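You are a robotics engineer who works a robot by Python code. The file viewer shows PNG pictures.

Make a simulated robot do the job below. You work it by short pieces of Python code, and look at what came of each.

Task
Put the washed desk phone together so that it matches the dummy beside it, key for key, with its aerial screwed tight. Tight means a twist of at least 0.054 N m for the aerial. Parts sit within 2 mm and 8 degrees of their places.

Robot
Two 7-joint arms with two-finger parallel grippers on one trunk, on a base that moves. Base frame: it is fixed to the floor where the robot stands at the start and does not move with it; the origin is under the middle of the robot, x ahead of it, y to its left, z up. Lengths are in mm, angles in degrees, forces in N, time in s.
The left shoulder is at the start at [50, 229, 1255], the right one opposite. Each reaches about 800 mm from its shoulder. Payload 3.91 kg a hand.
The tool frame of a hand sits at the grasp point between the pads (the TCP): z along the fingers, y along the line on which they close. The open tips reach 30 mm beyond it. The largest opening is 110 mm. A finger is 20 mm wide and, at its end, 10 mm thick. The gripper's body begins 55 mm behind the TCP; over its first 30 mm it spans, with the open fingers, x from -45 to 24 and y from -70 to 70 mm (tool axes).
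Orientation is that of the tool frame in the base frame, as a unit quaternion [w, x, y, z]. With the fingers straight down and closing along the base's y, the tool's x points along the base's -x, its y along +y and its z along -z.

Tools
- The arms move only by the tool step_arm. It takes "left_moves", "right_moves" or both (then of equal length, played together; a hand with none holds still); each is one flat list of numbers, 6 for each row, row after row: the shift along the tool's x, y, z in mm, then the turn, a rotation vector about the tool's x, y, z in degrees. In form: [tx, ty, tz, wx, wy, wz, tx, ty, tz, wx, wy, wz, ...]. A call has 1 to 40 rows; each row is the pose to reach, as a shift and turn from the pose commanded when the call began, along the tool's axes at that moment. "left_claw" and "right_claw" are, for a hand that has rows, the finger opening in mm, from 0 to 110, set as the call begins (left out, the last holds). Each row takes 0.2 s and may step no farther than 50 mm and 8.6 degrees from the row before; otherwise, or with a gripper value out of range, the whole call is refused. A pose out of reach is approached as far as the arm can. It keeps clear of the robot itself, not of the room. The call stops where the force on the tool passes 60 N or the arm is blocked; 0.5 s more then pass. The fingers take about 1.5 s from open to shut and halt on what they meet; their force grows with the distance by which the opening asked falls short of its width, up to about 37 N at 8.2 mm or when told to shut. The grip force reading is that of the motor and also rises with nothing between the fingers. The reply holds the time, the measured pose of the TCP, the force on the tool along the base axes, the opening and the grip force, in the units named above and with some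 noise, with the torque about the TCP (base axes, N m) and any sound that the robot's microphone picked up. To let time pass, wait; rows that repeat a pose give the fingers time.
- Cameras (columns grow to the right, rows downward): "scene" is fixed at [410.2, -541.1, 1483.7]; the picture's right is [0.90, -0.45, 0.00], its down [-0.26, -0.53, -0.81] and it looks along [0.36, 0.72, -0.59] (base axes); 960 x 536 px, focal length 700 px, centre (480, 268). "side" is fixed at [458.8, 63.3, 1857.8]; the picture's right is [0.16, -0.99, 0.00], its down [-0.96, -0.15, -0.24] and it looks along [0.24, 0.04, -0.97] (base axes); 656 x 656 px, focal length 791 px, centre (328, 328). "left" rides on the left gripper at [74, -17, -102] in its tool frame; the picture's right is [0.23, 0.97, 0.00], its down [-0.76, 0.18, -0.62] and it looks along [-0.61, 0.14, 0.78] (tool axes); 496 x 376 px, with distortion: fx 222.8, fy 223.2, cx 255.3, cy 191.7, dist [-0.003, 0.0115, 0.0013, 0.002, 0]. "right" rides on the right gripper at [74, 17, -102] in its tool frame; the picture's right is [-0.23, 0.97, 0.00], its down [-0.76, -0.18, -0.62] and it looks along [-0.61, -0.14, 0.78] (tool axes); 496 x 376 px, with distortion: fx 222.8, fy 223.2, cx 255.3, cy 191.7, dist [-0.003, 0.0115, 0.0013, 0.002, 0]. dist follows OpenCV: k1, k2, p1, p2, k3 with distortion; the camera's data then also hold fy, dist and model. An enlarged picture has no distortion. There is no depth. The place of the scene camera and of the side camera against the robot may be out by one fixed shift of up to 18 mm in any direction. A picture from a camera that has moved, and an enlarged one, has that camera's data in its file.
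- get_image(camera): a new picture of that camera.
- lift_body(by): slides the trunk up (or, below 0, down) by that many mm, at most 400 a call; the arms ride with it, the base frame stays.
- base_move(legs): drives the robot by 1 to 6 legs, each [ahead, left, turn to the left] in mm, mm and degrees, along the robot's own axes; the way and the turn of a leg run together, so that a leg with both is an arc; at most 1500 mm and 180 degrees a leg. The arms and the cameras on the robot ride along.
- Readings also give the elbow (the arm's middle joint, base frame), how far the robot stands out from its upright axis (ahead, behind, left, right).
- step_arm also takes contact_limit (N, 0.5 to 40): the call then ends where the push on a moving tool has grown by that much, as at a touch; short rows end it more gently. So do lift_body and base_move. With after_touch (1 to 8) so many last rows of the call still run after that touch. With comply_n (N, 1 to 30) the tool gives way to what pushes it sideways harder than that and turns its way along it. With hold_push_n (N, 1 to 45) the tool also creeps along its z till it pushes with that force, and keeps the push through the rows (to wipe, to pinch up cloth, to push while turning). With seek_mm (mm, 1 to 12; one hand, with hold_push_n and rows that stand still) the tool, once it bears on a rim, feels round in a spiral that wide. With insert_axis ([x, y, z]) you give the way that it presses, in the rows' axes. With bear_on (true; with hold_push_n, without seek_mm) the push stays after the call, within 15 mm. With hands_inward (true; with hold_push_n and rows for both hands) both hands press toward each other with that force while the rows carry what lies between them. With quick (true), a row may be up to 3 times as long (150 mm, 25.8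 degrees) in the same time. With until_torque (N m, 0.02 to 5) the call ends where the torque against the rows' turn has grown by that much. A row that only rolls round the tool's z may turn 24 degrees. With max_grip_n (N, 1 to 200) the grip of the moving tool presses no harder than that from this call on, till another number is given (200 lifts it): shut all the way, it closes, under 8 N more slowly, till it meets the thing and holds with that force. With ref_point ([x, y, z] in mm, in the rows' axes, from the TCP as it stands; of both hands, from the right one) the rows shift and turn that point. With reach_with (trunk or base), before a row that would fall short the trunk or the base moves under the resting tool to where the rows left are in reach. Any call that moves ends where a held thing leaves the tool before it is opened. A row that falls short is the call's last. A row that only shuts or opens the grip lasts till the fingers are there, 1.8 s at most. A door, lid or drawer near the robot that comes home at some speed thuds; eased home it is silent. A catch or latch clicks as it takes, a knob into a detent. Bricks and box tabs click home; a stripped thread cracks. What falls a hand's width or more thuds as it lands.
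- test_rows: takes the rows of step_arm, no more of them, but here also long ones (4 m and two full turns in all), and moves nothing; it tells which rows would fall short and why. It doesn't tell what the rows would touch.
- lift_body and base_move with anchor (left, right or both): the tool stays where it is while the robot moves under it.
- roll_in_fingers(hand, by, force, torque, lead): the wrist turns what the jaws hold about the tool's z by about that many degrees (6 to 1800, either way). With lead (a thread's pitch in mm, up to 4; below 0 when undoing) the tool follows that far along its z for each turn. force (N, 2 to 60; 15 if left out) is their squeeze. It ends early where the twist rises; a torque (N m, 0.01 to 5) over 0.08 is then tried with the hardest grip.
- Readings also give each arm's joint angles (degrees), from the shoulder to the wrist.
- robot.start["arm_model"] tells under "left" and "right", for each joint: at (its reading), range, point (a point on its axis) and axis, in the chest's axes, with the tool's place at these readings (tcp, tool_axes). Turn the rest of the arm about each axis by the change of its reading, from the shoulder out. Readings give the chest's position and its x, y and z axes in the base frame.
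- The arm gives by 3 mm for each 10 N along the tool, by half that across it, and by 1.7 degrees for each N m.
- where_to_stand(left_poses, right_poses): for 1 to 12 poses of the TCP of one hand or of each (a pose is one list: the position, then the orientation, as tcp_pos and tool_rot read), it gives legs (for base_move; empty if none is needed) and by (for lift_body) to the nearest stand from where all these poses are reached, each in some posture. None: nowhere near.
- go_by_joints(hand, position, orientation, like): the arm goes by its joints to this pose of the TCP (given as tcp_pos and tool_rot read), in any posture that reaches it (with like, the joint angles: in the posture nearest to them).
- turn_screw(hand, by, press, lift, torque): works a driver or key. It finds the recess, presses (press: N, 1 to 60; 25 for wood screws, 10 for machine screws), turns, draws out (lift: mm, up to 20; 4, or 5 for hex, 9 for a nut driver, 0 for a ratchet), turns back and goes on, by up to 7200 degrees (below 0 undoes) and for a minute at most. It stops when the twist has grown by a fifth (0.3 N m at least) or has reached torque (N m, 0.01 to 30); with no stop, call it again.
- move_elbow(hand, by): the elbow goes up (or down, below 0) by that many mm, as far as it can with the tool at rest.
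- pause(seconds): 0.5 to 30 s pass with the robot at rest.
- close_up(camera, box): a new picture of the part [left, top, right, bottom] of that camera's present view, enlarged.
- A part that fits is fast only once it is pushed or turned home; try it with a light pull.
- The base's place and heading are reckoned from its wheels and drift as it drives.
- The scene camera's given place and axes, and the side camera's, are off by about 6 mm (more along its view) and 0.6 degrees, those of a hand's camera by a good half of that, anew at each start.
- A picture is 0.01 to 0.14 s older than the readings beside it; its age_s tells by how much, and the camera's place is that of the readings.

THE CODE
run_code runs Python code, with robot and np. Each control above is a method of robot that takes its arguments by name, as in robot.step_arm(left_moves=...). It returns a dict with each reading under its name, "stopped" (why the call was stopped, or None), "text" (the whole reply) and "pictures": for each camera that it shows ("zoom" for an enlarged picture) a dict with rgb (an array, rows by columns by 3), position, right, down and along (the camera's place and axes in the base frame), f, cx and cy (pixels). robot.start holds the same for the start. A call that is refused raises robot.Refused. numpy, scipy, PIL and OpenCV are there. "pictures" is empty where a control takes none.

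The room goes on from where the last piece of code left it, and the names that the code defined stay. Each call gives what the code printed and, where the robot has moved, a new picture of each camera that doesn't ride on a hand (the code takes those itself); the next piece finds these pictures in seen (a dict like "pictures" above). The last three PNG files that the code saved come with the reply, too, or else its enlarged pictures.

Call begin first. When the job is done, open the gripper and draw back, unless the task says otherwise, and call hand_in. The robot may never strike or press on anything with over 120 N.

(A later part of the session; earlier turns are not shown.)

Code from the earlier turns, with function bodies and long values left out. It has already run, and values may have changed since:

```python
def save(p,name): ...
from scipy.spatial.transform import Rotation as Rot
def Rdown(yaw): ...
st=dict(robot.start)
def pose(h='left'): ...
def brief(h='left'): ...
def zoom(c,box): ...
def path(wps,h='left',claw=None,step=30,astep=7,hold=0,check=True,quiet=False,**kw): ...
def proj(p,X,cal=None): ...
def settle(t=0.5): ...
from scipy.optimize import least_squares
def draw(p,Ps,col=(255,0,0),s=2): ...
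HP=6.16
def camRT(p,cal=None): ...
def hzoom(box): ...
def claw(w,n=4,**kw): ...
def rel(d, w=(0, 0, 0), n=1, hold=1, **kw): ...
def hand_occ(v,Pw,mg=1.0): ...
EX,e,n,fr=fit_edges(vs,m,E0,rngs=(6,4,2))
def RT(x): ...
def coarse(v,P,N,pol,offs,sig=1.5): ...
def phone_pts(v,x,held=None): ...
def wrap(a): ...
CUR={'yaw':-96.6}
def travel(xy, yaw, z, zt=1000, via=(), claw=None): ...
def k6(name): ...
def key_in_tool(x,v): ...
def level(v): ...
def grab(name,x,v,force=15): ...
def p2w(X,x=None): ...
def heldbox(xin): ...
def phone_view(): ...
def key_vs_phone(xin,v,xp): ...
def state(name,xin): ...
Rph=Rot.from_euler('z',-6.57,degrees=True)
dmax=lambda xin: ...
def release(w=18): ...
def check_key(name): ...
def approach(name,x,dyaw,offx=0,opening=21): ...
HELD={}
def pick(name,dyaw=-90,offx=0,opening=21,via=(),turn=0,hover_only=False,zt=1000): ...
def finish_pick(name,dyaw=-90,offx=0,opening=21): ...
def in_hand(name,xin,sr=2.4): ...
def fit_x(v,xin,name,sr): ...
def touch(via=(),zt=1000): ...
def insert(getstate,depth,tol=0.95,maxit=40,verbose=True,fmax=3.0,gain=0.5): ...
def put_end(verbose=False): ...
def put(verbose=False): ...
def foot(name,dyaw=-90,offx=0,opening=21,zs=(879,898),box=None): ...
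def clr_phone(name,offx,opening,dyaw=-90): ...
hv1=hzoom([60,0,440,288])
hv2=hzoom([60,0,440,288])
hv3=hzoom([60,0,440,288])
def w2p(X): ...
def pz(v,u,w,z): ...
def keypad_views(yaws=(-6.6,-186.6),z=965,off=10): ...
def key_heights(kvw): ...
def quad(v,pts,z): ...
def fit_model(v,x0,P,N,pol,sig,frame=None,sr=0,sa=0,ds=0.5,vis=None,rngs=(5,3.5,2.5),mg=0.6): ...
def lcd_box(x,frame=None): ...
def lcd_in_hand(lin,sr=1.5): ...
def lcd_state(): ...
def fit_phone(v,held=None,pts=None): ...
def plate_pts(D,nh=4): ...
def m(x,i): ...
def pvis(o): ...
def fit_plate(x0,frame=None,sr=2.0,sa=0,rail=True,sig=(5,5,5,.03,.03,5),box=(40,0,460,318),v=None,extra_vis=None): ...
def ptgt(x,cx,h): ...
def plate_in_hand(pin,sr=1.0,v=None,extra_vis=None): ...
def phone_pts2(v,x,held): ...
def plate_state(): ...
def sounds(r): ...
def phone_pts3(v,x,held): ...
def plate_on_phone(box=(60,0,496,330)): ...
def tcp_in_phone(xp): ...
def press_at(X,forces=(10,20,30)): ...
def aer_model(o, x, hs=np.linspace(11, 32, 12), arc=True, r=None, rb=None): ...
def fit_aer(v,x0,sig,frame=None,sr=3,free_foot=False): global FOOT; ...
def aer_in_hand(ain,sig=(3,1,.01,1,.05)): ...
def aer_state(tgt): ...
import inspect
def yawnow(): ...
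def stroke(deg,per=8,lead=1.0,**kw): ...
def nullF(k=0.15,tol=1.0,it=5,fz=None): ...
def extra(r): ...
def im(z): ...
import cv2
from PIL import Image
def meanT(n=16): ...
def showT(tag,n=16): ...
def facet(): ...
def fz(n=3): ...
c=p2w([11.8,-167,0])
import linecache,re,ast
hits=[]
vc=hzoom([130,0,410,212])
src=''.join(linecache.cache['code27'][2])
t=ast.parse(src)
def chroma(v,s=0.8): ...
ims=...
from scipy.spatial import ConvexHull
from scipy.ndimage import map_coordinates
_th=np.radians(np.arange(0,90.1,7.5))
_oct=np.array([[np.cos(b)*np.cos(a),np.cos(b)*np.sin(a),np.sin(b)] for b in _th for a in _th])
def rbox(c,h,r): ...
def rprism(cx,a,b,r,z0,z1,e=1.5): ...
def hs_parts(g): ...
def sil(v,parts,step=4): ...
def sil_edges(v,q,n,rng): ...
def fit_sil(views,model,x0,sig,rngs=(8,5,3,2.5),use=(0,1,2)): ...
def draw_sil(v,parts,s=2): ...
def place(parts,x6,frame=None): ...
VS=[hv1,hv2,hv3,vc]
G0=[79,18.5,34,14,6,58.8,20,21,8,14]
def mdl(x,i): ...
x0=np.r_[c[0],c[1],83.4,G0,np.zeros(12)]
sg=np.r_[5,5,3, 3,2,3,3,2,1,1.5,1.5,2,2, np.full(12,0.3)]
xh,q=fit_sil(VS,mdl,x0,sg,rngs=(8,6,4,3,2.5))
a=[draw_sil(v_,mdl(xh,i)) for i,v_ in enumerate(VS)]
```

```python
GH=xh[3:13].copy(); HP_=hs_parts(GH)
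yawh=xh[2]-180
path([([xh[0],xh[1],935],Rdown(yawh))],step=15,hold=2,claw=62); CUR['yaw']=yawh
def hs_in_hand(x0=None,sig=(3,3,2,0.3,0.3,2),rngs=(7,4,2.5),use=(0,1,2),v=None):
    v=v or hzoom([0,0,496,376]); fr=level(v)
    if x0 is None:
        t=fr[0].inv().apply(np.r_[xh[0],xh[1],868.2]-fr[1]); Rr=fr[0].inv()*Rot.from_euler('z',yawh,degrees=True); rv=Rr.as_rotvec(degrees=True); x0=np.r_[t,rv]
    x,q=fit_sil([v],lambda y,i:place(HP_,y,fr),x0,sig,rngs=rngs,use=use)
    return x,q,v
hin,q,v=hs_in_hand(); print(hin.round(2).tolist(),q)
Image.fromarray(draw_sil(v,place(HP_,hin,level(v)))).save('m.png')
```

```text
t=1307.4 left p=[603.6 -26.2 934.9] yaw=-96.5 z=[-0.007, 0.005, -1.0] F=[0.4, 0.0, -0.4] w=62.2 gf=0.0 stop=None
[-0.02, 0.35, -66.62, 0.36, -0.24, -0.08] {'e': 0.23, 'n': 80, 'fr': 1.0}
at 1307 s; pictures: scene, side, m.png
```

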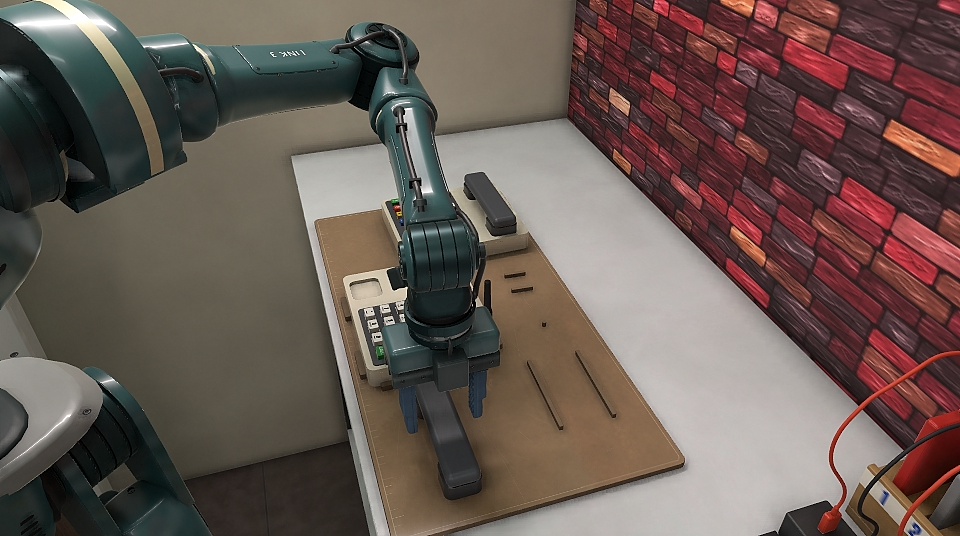

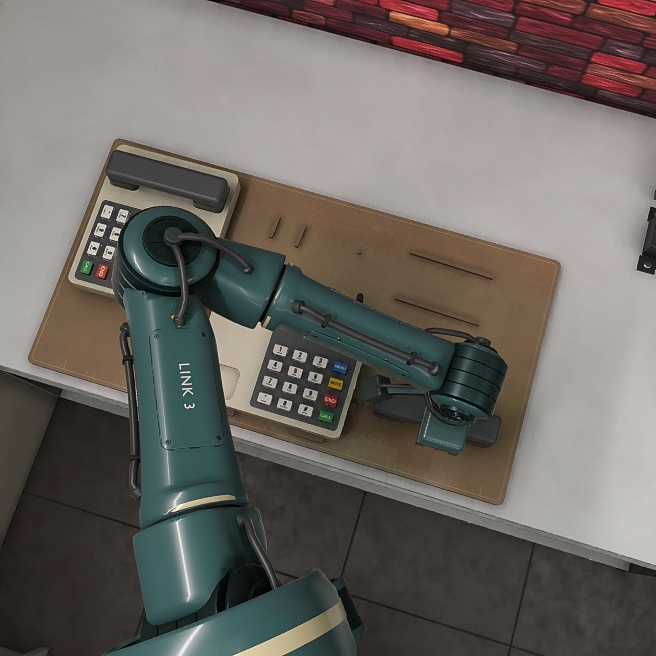

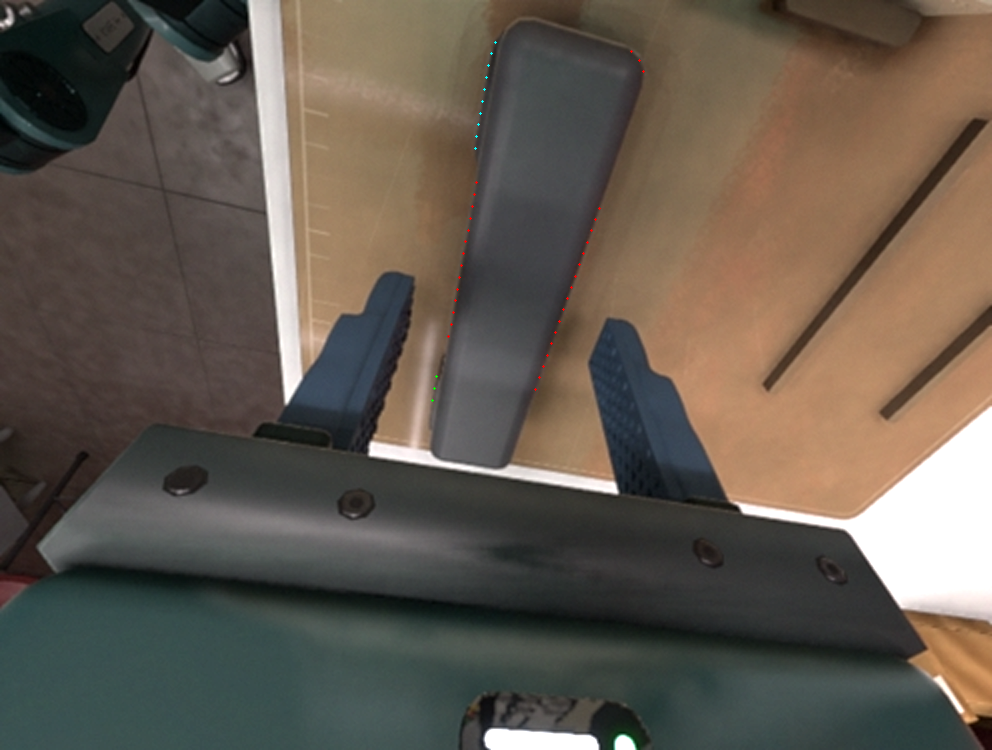

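```python
s_=inspect.getsource(sil).replace('.max(1)>2.5','.max(1)>(-1.0 if k==0 else 2.5)').replace('hand_occ(v,Pw,2.0)','hand_occ(v,Pw,1.0)'); exec(s_)
rel([0,0,-19],n=4,hold=2,contact_limit=5); print(brief())
hin,q,v=hs_in_hand(); print(hin.round(2).tolist(),q)
assert abs(hin[1])<1.5 and abs(hin[5])<1.2
claw(42,n=4)
claw(0,n=8,max_grip_n=22); settle(0.6); print(brief(),st['left_mean force'],st['left_ft_torque'])
hin,q,v=hs_in_hand(hin,sig=(2,2,0.5,1,0.3,2)); print(hin.round(2).tolist(),q)
Image.fromarray(draw_sil(v,place(HP_,hin,level(v)))).save('m.png')
```

```text
t=1308.8 left p=[603.6 -25.7 915.1] yaw=-96.3 z=[-0.005, 0.003, -1.0] F=[-1.1, -0.7, -0.3] w=62.2 gf=0.2 stop=None
[0.26, 0.27, -46.74, 0.19, -0.08, 0.13] {'e': 0.23, 'n': 113, 'fr': 1.0}
t=1313.0 left p=[603.6 -25.7 915.1] yaw=-96.3 z=[-0.005, 0.003, -1.0] F=[0.4, 0.5, -0.2] w=37.6 gf=20.5 stop=None [0.09, -0.09, 0.01] [0.01, 0.03, -0.01]
[0.21, 0.08, -46.99, -0.34, -0.0, 0.33] {'e': 0.24, 'n': 90, 'fr': 0.92}
at 1313 s; pictures: scene, side, m.png
```

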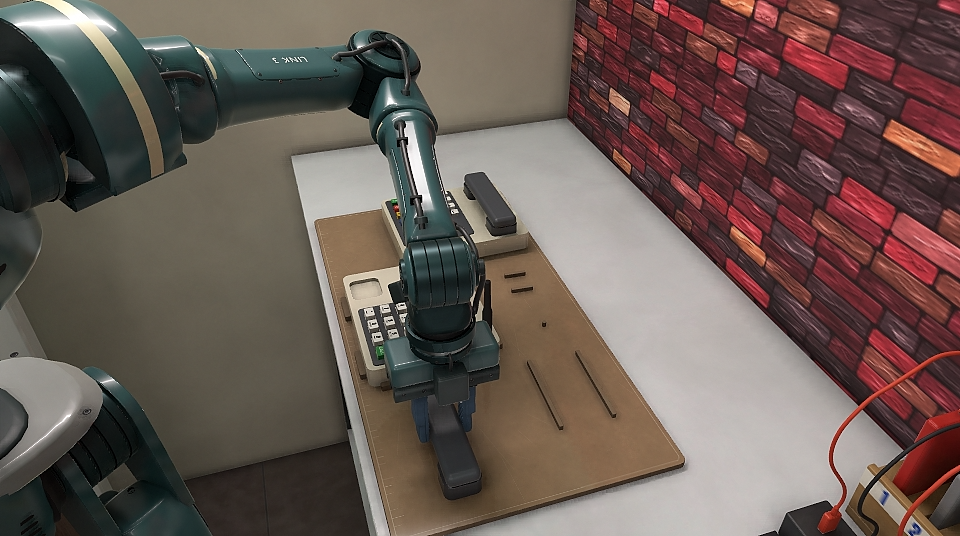

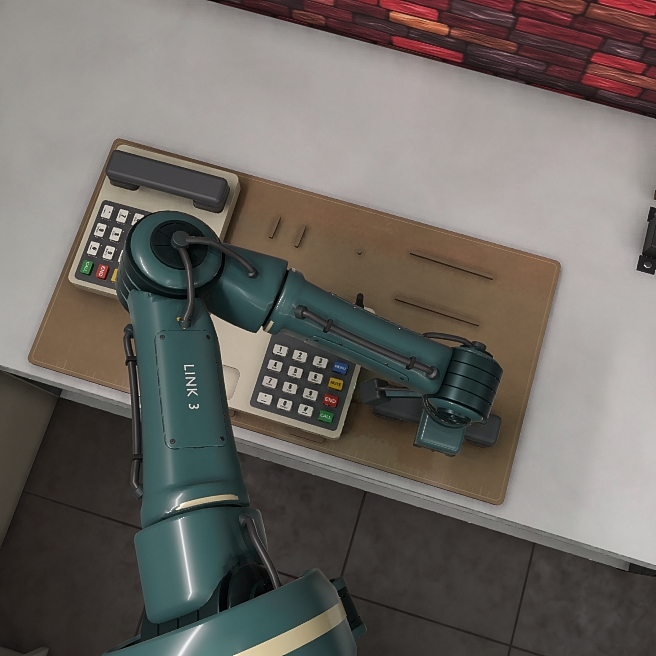

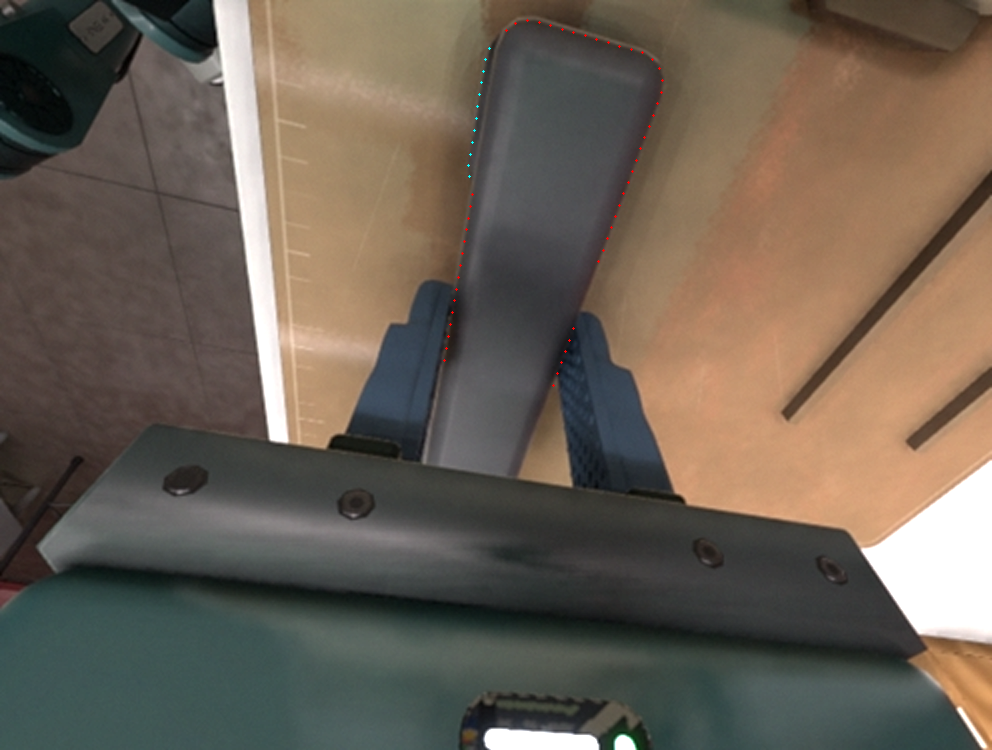

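```python
hin0=hin.copy()
rel([0,0,15],n=4,hold=3); print(brief(),st['left_mean force'],st['left_ft_torque'])
hin,q,v=hs_in_hand(hin0,sig=(2,2,0.5,1,2,2)); print(hin.round(2).tolist(),q)
assert not st['stopped'] and abs(hin[4])<3
p,R=pose()
path([([p[0],p[1],1050],Rdown(yawh))],step=14,hold=1)
travel([p[0],p[1]+20],-6.57,1050,zt=1050); print(brief(),st['left_joint angles'])
z=zoom('scene',[330,270,540,400]); save(z,'s.png')
v=hzoom([0,0,496,376]); Image.fromarray(draw_sil(v,place(HP_,hin0,level(v)))).save('m.png')
```

```text
t=1314.5 left p=[603.3 -27.  930.8] yaw=-96.5 z=[-0.004, 0.004, -1.0] F=[0.0, 0.2, -0.9] w=37.6 gf=20.6 stop=None [-0.05, -0.37, -0.97] [-0.02, -0.01, -0.01]
[0.29, -0.28, -46.72, -0.16, -0.14, -0.08] {'e': 0.24, 'n': 87, 'fr': 0.99}
t=1316.8 left p=[ 603.8  -26.3 1050.2] yaw=-96.3 z=[0.003, -0.0, -1.0] F=[0.2, 0.0, -0.8] w=37.6 gf=20.5 stop=None
t=1319.5 left p=[ 602.2   -7.  1050.5] yaw=-6.3 z=[-0.004, -0.008, -1.0] F=[-0.2, -0.1, -0.9] w=37.6 gf=21.1 stop=None [37.2, 92.8, -40.5, 132.0, 89.7, -85.7, 93.1]
at 1320 s; pictures: scene, side, s.png, m.png
```

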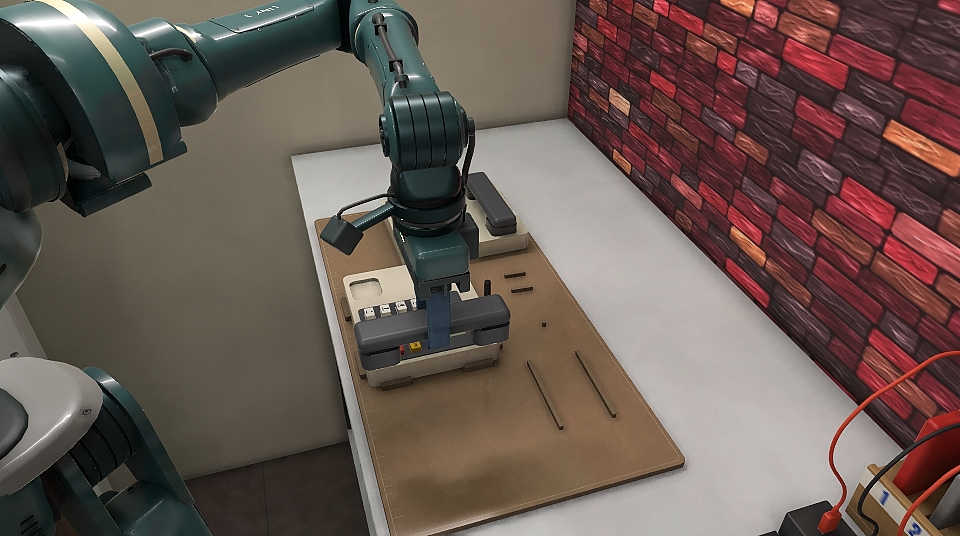

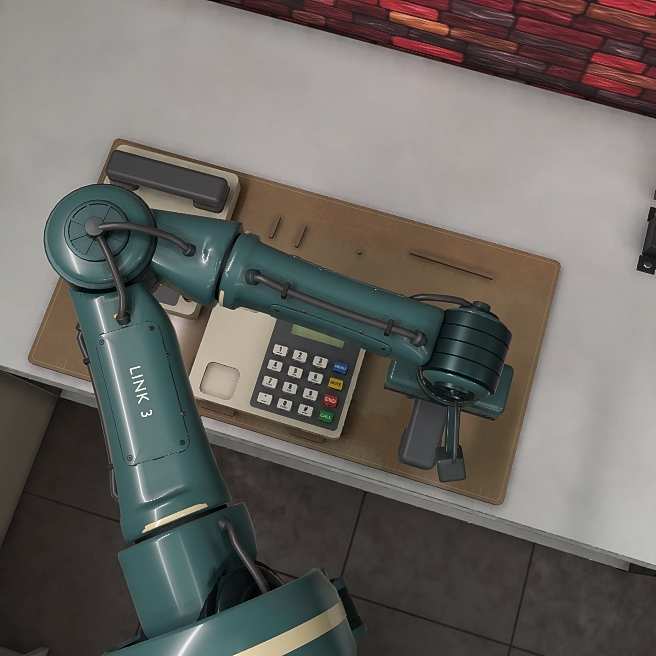

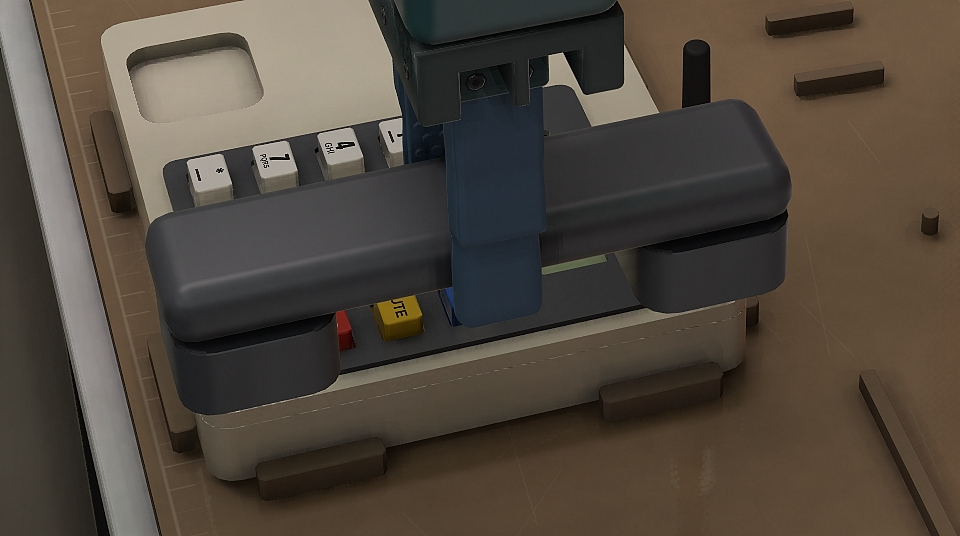

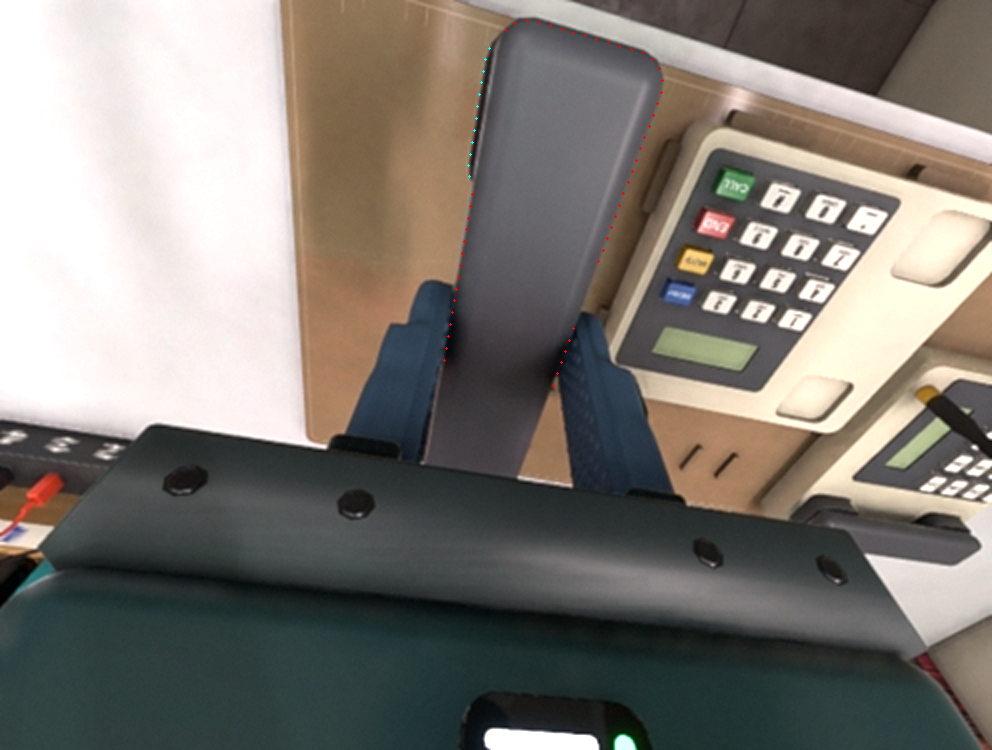

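```python
HT=np.array([(EX[4]+EX[5])/2,EX[6],HP]); print(HT)
hin=np.array([0.28,-0.05,-46.75,0,-0.1,0.05])
tw=p2w(HT); 
travel(tw[:2],-6.57,1050,zt=1050,via=[p2w([10,0,0])[:2]]); print(brief(),st['left_joint angles'])
path([([tw[0],tw[1],1000],Rdown(-6.57))],step=12,hold=1,contact_limit=5); assert not st['stopped']
path([([tw[0],tw[1],962],Rdown(-6.57))],step=10,hold=2,contact_limit=5); assert not st['stopped']
HB=([-81,-23,6],[81,23,48])
def hs_state():
    v=hzoom([0,0,496,376]); xp,q,Pw=fit_phone(v,HB,phone_pts3); HELD['q']=q
    Rf,tf=level(v); Rp,tp_=RT(xp); Rh,th=RT(hin)
    b=Rp.inv().apply(Rf.apply(th)+tf-tp_); e=(Rp.inv()*Rf*Rh).as_rotvec(degrees=True)
    return b-HT,e,xp,v,Pw
d,e,xp,v,Pw=hs_state(); print(d.round(2),e.round(2),xp.round(2),HELD['q'])
h2,q,_=hs_in_hand(hin,sig=(2,2,0.5,1,2,2),v=v,rngs=(4,2.5)); print(h2.round(2).tolist(),q)
Image.fromarray(draw(v,Pw)).save('m.png')
save(zoom('scene',[335,205,495,320]),'s.png')
```

```text
[ 32.49 101.33   6.16]
t=1321.8 left p=[ 655.6  237.  1049.6] yaw=-6.5 z=[0.002, 0.004, -1.0] F=[0.3, -1.0, -0.9] w=37.6 gf=20.9 stop=None [51.2, 140.1, -82.5, 127.0, 103.6, -58.3, 37.9]
t=1324.3 left p=[ 655.   238.8 1000.3] yaw=-6.9 z=[-0.002, 0.004, -1.0] F=[0.1, 0.3, -0.6] w=37.6 gf=20.8 stop=None
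t=1326.4 left p=[655.  236.5 962.5] yaw=-6.9 z=[-0.002, 0.004, -1.0] F=[0.4, 0.1, -2.0] w=37.6 gf=20.4 stop=None
[ 1.11 -0.83 17.61] [ 0.24 -0.09 -0.03] [609.87 140.8  892.07  -0.     0.12  -6.8 ] {'e': 0.01, 'n': 36, 'fr': 1.0}
[0.01, -0.18, -46.46, 0.39, -0.8, -0.32] {'e': 0.22, 'n': 86, 'fr': 0.95}
at 1326 s; pictures: scene, side, m.png, s.png
```

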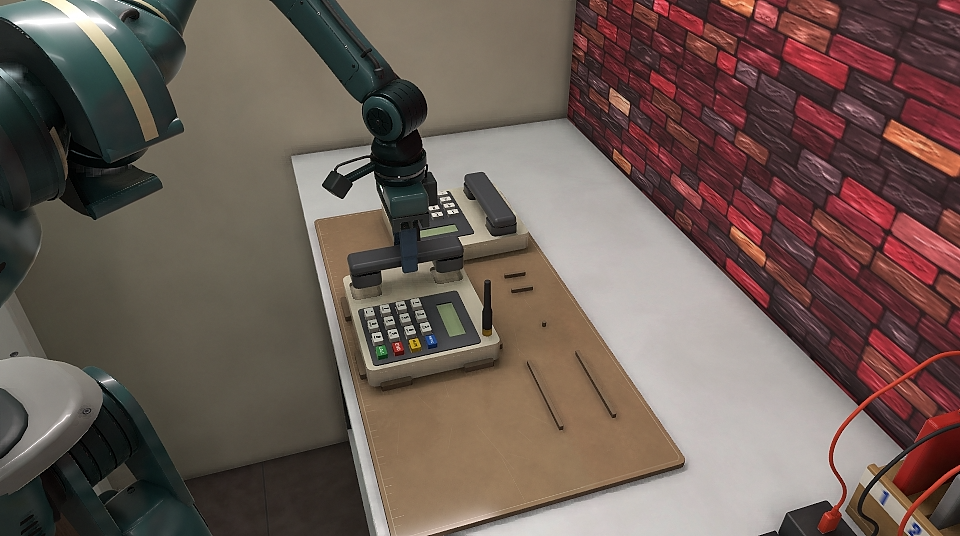

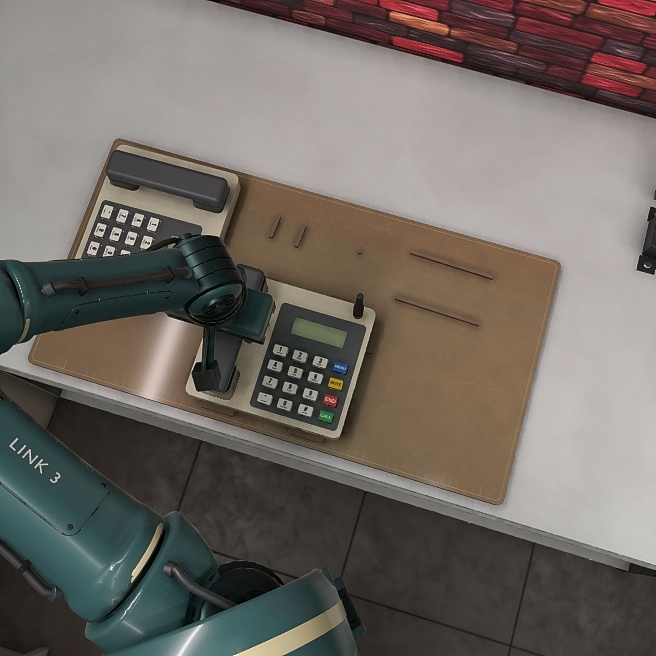

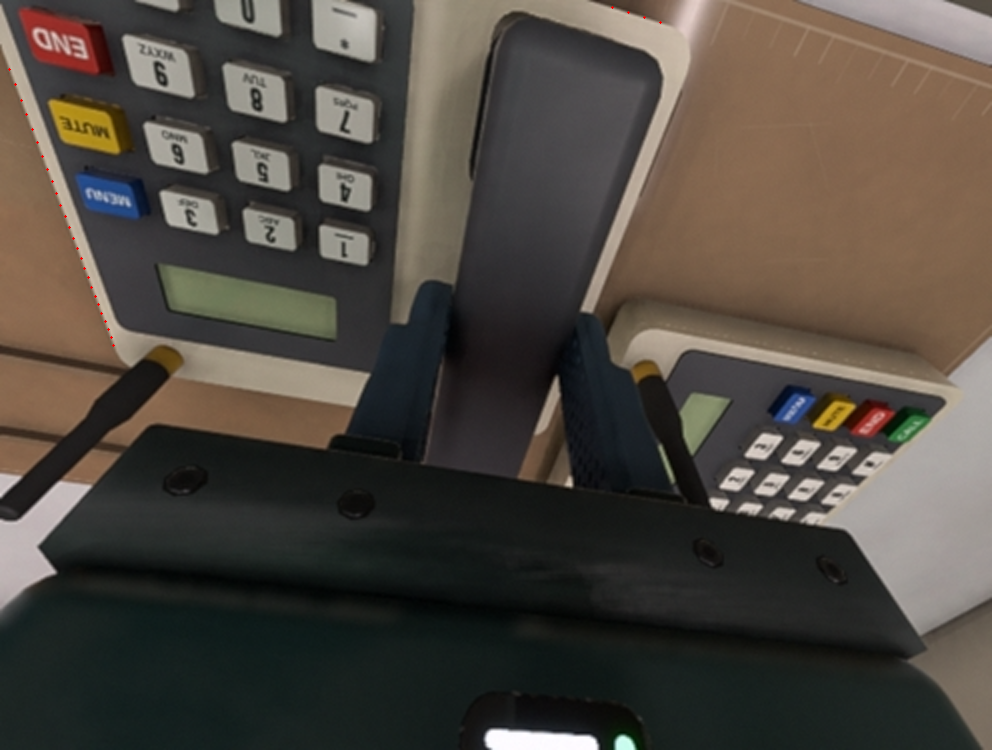

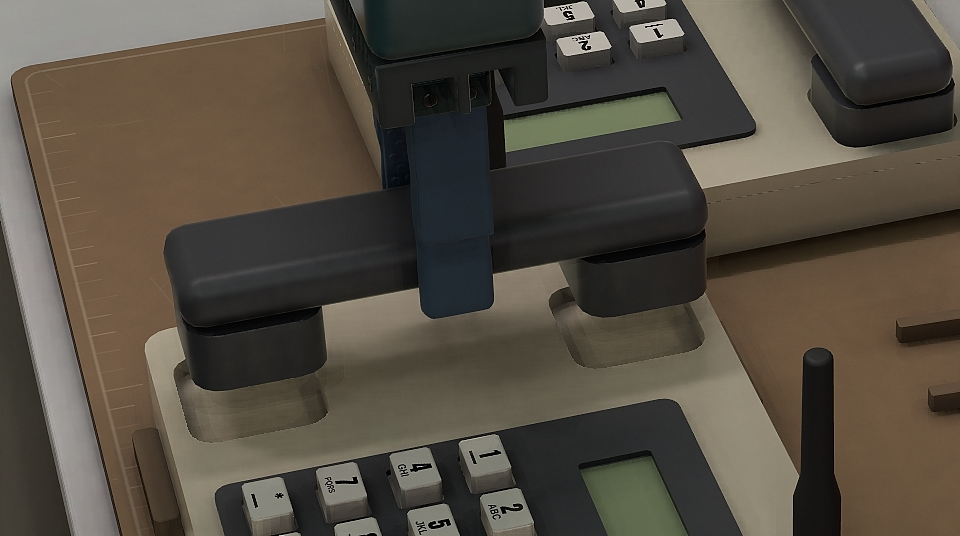

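```python
def phone_pts4(v,x,held):
    L=[];
    def seg(a,b,n,k=14):
        for t in np.linspace(0,1,k): L.append((np.r_[np.array(a)*(1-t)+np.array(b)*t,HP],np.r_[n,0]))
    seg([20,EX[2]],[100,EX[2]],[0,-1],20); seg([EX[1],-20],[EX[1],45],[1,0],20); seg([-40,EX[3]],[30,EX[3]],[0,1],20); seg([EX[0],105],[EX[0],128],[-1,0],12)
    P=np.array([l[0] for l in L]);N=np.array([l[1] for l in L]); R,t=RT(x); Pw=R.apply(P)+t
    uv=proj(v,Pw); s_=(uv[:,0]>4)&(uv[:,0]<492)&(uv[:,1]>3)&(uv[:,1]<372)
    for h in sil_hulls(v): s_&=(uv@h.equations[:,:2].T+h.equations[:,2]).max(1)>3
    return P[s_],N[s_],-np.ones(s_.sum())
def sil_hulls(v): return [ConvexHull(proj(v,p)) for p in place(HP_,hin,level(v))]
def hs_state():
    v=hzoom([0,0,496,376]); xp,q,Pw=fit_phone(v,HB,phone_pts4); HELD['q']=q
    Rf,tf=level(v); Rp,tp_=RT(xp); Rh,th=RT(hin)
    b=Rp.inv().apply(Rf.apply(th)+tf-tp_); e=(Rp.inv()*Rf*Rh).as_rotvec(degrees=True)
    return b-HT,e,xp,v,Pw
d,e,xp,v,Pw=hs_state(); print(d.round(2),e.round(2),xp.round(2),HELD['q'])
assert np.abs(d[:2]).max()<3
rel(Rph.apply([-d[0]*.7,-d[1]*.7,3.5-d[2]]),n=4,hold=3,contact_limit=4); print(brief())
d,e,xp,v,Pw=hs_state(); print(d.round(2),e.round(2),xp.round(2),HELD['q'])
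Image.fromarray(draw(v,Pw)).save('m.png')
save(zoom('scene',[335,235,480,315]),'s.png')
```

```text
[ 1.16 -0.23 18.33] [ 0.25 -0.09 -0.05] [609.78 140.18 891.37  -0.01   0.12  -6.78] {'e': 0.01, 'n': 74, 'fr': 1.0}
t=1328.0 left p=[656.3 237.2 949.3] yaw=-6.3 z=[-0.002, -0.002, -1.0] F=[-0.1, 0.7, -1.4] w=37.6 gf=20.8 stop=None
[1.7  0.14 3.96] [-0.1  -0.08  0.26] [610.96 140.1  892.51  -0.01   0.09  -6.52] {'e': 0.04, 'n': 71, 'fr': 1.0}
at 1328 s; pictures: scene, side, m.png, s.png
```

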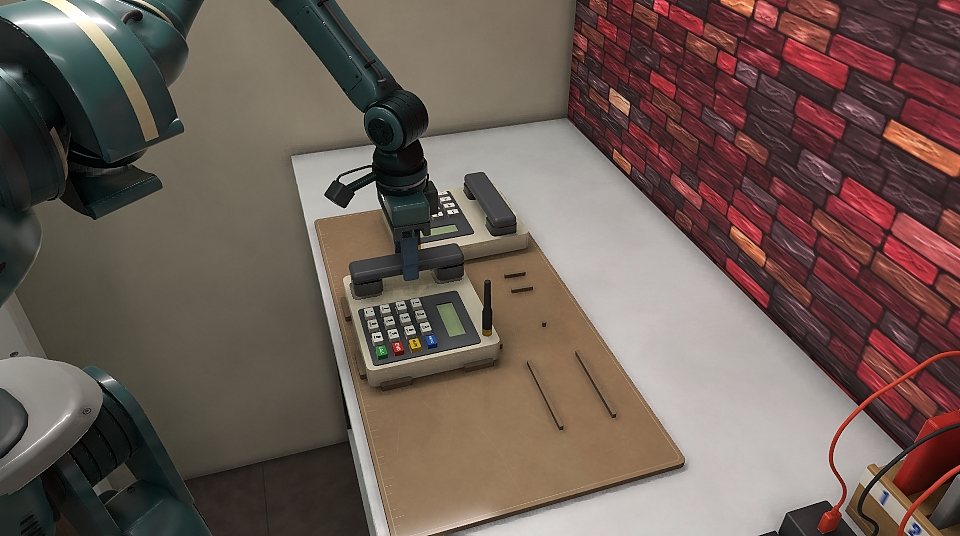

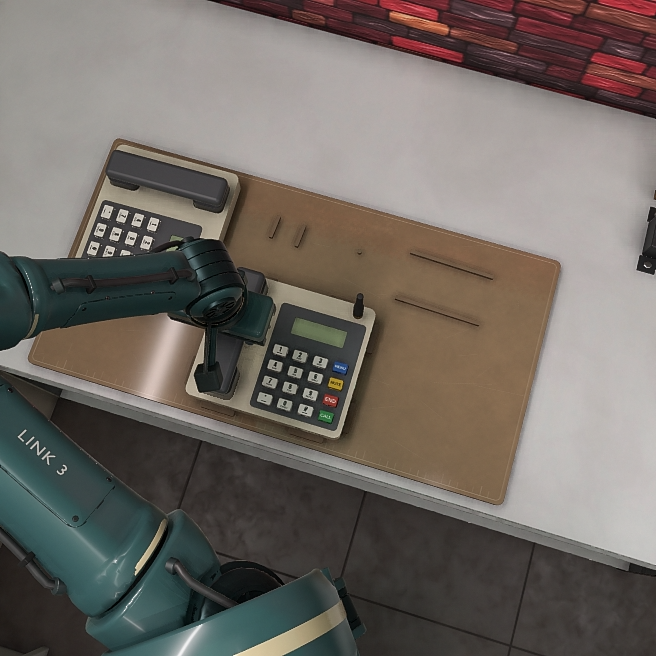

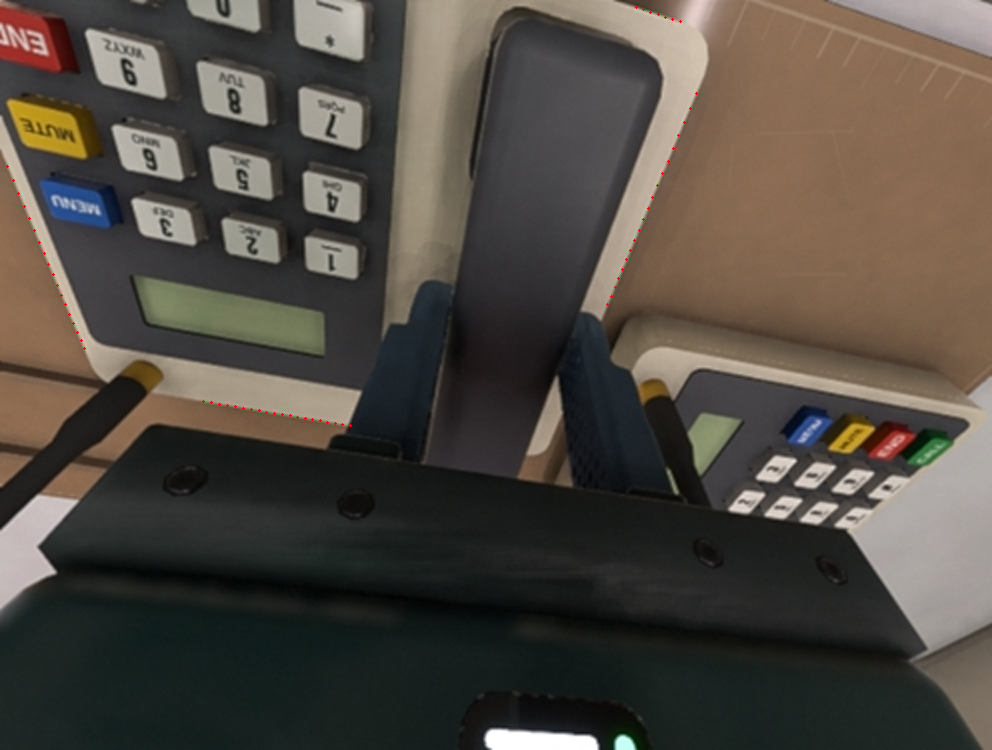

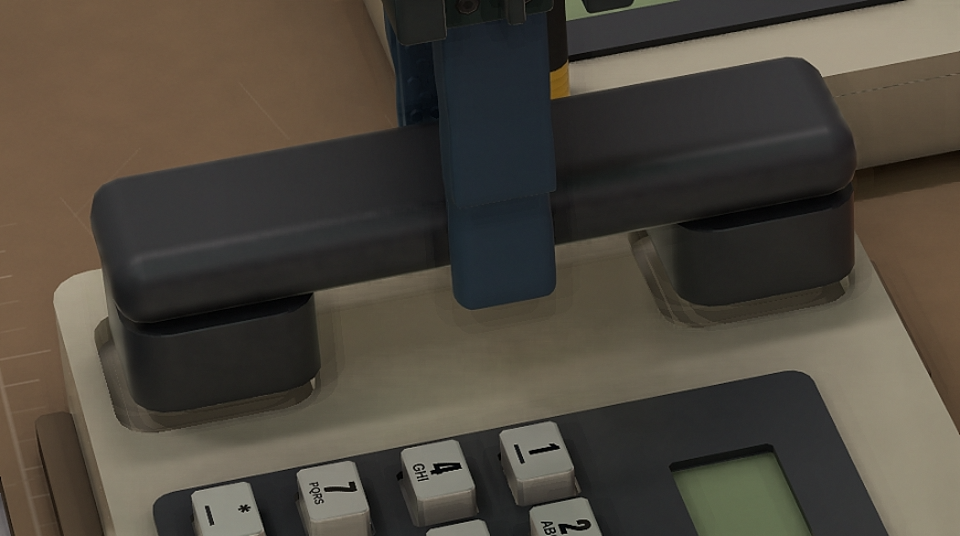

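```python
for it in range(30):
    d,e,xp,v,Pw=hs_state(); assert HELD['q']['fr']>0.8 and HELD['q']['n']>40
    F=np.array(st.get('left_mean force',st['left_contact_force'])); Fc=np.array(st['left_contact_force'])
    print(it,d.round(2),e.round(2),'F',F,Fc,st['stopped'])
    if d[2]<-2 and (F[2]>0.3 or st['stopped']): break
    lat=-d[:2]*0.55
    if d[2]>0.0:
        if np.abs(d[:2]).max()<0.6: dz=-min(2.0,d[2]+1.0)
        else: dz=(1.5-d[2])*0.6
    else: dz=-1.2; lat*=0.6
    if F[2]>1.0: dz=0.4
    rel(Rph.apply([lat[0],lat[1],dz]),n=1,hold=3,contact_limit=4)
print(brief())
save(zoom('scene',[335,235,480,315]),'s.png'); Image.fromarray(draw(v,Pw)).save('m.png')
```

```text
0 [1.7  0.13 3.96] [-0.1  -0.08  0.26] F [ 0.26  0.45 -1.29] [-0.1  0.7 -1.4] None
1 [ 0.31 -0.15  1.95] [-0.11 -0.09  0.29] F [-0.06  0.4  -1.22] [-0.3 -0.1 -0.9] None
2 [-0.21  0.59 -0.6 ] [-0.11 -0.09  0.27] F [ 0.45 -0.14 -1.12] [-0.3  0.  -1.4] None
3 [-0.25  0.52 -2.11] [-0.2  -0.11  0.24] F [-0.13 -0.27 -0.65] [-0.6  0.  -1.5] None
4 [-0.26  0.51 -3.83] [-0.2  -0.11  0.27] F [-0.09 -0.06 -1.02] [-0.1 -0.1 -0.8] None
5 [-0.24 -0.04 -4.38] [-0.2  -0.11  0.28] F [-0.56 -0.06 -1.24] [ 0.3 -1.4 -0.8] None
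6 [-0.24 -0.06 -5.66] [-0.11 -0.1   0.27] F [-0.17 -0.28 -1.2 ] [-0.3 -0.8 -0.6] None
7 [-0.24 -0.12 -5.61] [-0.11  0.01  0.31] F [-0.16  1.    2.03] [0.1 0.4 0.7] stopped in row 3 (left hand): the force on the tool changed by as much as was asked; the commanded pose now lies on the row's line, as far along as the tool got
t=1335.1 left p=[654.  238.4 938.4] yaw=-6.3 z=[-0.004, -0.002, -1.0] F=[0.1, 0.4, 0.7] w=37.6 gf=20.1 stop=stopped in row 3 (left hand): the force on the tool changed by as much as was asked; the commanded pose now lies on the row's line, as far along as the tool got
at 1335 s; pictures: scene, side, s.png, m.png
```

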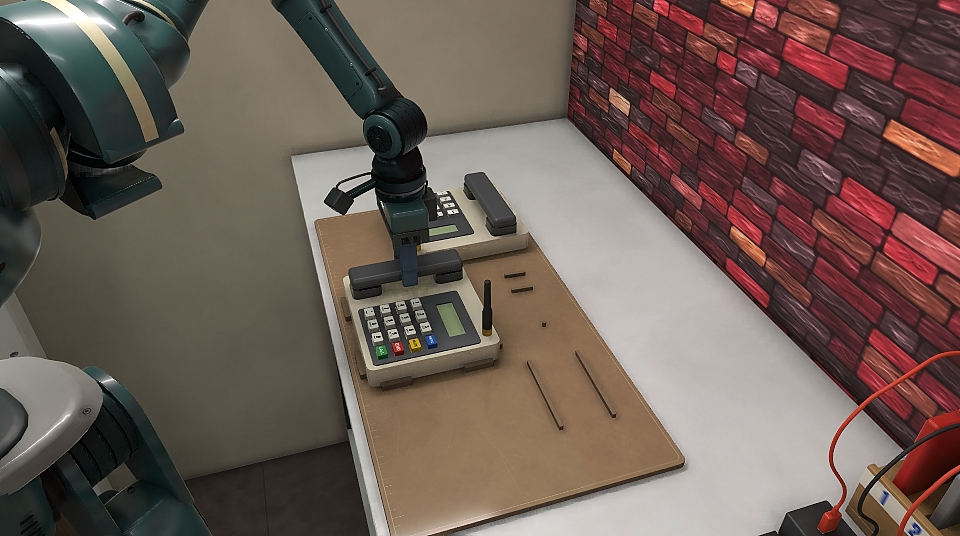

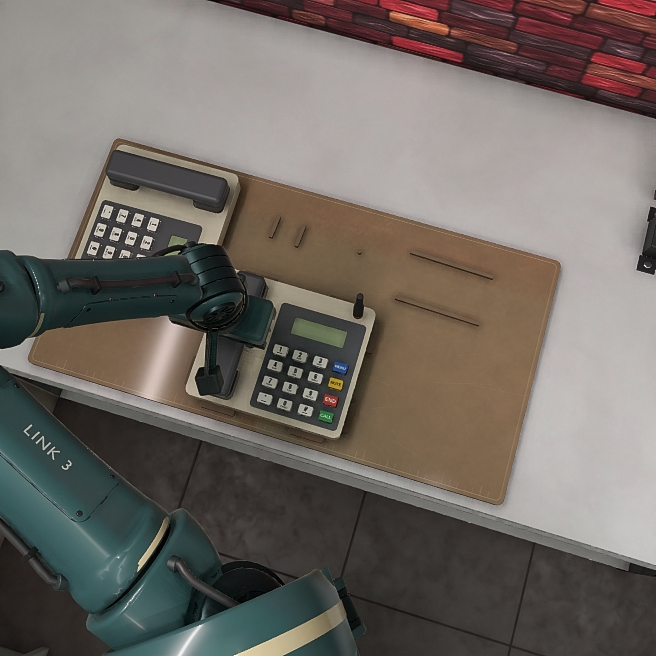

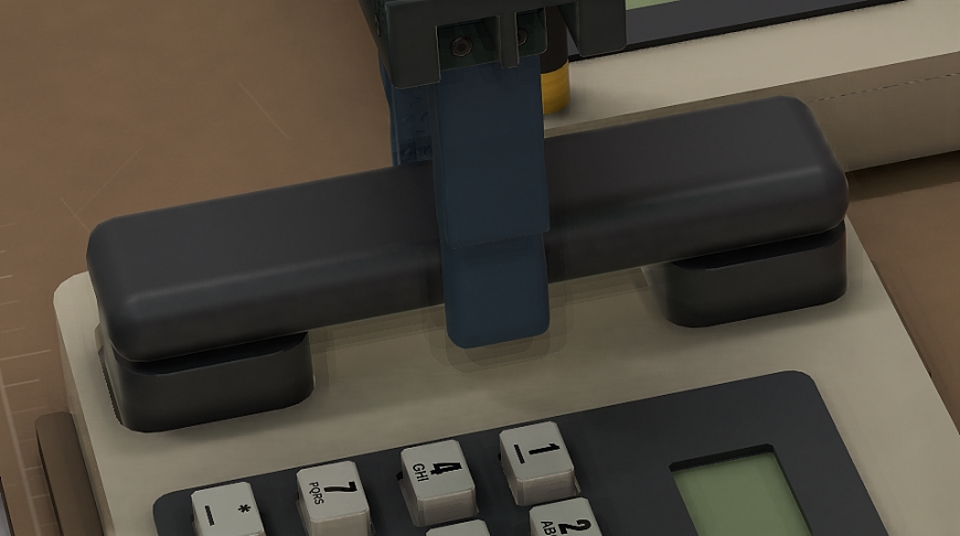

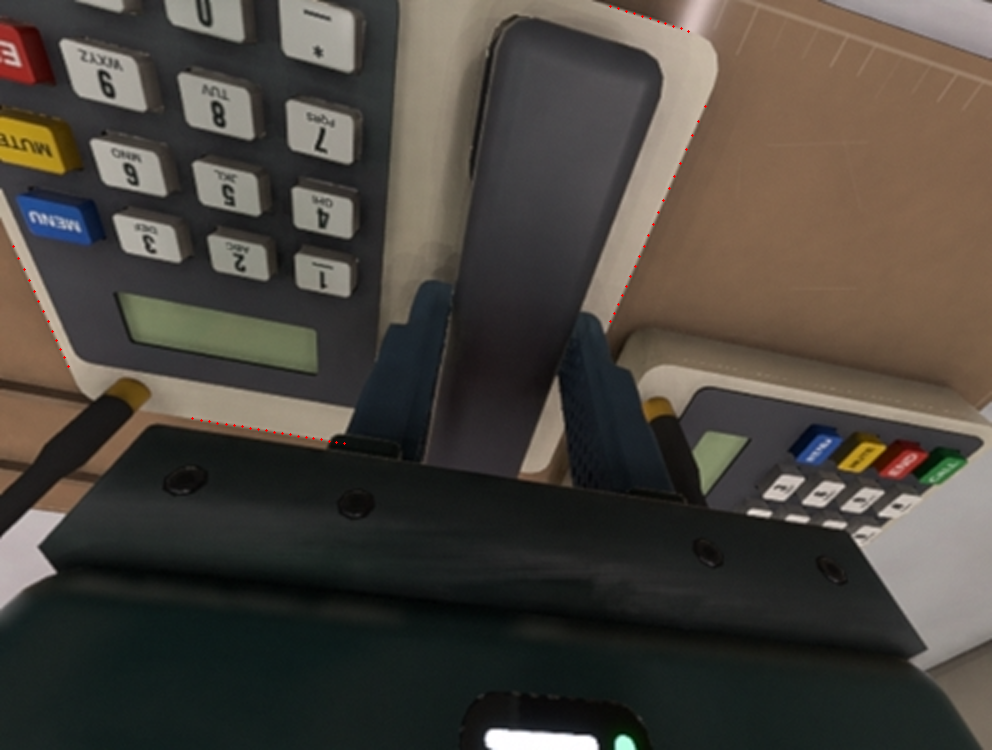

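```python
claw(52,n=6,max_grip_n=200); print(brief())
rel([0,0,35],n=5,hold=1,contact_limit=4); print(brief()); assert not st['stopped']
p,R=pose(); path([([p[0],p[1],1045],Rdown(-6.57))],step=20,hold=1); CUR['yaw']=-6.57
t_=p2w([50,35,0]); travel(t_[:2],-6.57,1030,zt=1045,claw=110); print(brief(),st['left_joint angles'])
v=hzoom([0,0,496,376]); xp,q,Pw=fit_phone(v,None,lambda v,x,h:tuple(a[np.abs(phone_pts3(v,x,h)[0][:,1]-101.33)>25] for a in phone_pts3(v,x,h))); print(xp.round(2),q)
xq,q=fit_sil([v],lambda y,i:place(HP_,y,RT(xp)),[HT[0],HT[1],HP-5.7,0,0,0],(3,3,0.5,0.5,0.5,2),rngs=(5,3,2.5)); print('handset in phone',(xq[:3]-HT).round(2),xq[3:].round(2),q)
Image.fromarray(draw_sil(v,place(HP_,xq,RT(xp)))).save('m.png')
save(hzoom([130,0,330,152]),'k.png')
```

```text
t=1336.7 left p=[654.  238.4 938.4] yaw=-6.3 z=[-0.004, -0.002, -1.0] F=[0.6, 0.5, 0.0] w=52.7 gf=0.0 stop=None
t=1338.7 left p=[654.2 237.7 974.8] yaw=-6.3 z=[-0.004, -0.002, -1.0] F=[0.5, -0.4, 1.2] w=52.7 gf=0.0 stop=None
t=1340.1 left p=[ 654.3  237.  1043.9] yaw=-6.3 z=[-0.004, -0.002, -1.0] F=[0.3, -0.2, -0.7] w=52.7 gf=0.1 stop=None
t=1341.8 left p=[ 663.3  171.2 1029.1] yaw=-6.7 z=[-0.004, 0.0, -1.0] F=[-0.1, -0.4, -0.1] w=109.7 gf=0.1 stop=None [45.6, 128.4, -75.2, 127.5, 99.4, -57.4, 52.4]
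[609.3  141.99 891.15   0.01   0.09  -6.49] {'e': 0.05, 'n': 89, 'fr': 1.0}
handset in phone [ 0.13 -0.07 -4.57] [ 2.51 -0.14  0.09] {'e': 0.22, 'n': 117, 'fr': 0.93}
at 1342 s; pictures: scene, side, m.png, k.png
```

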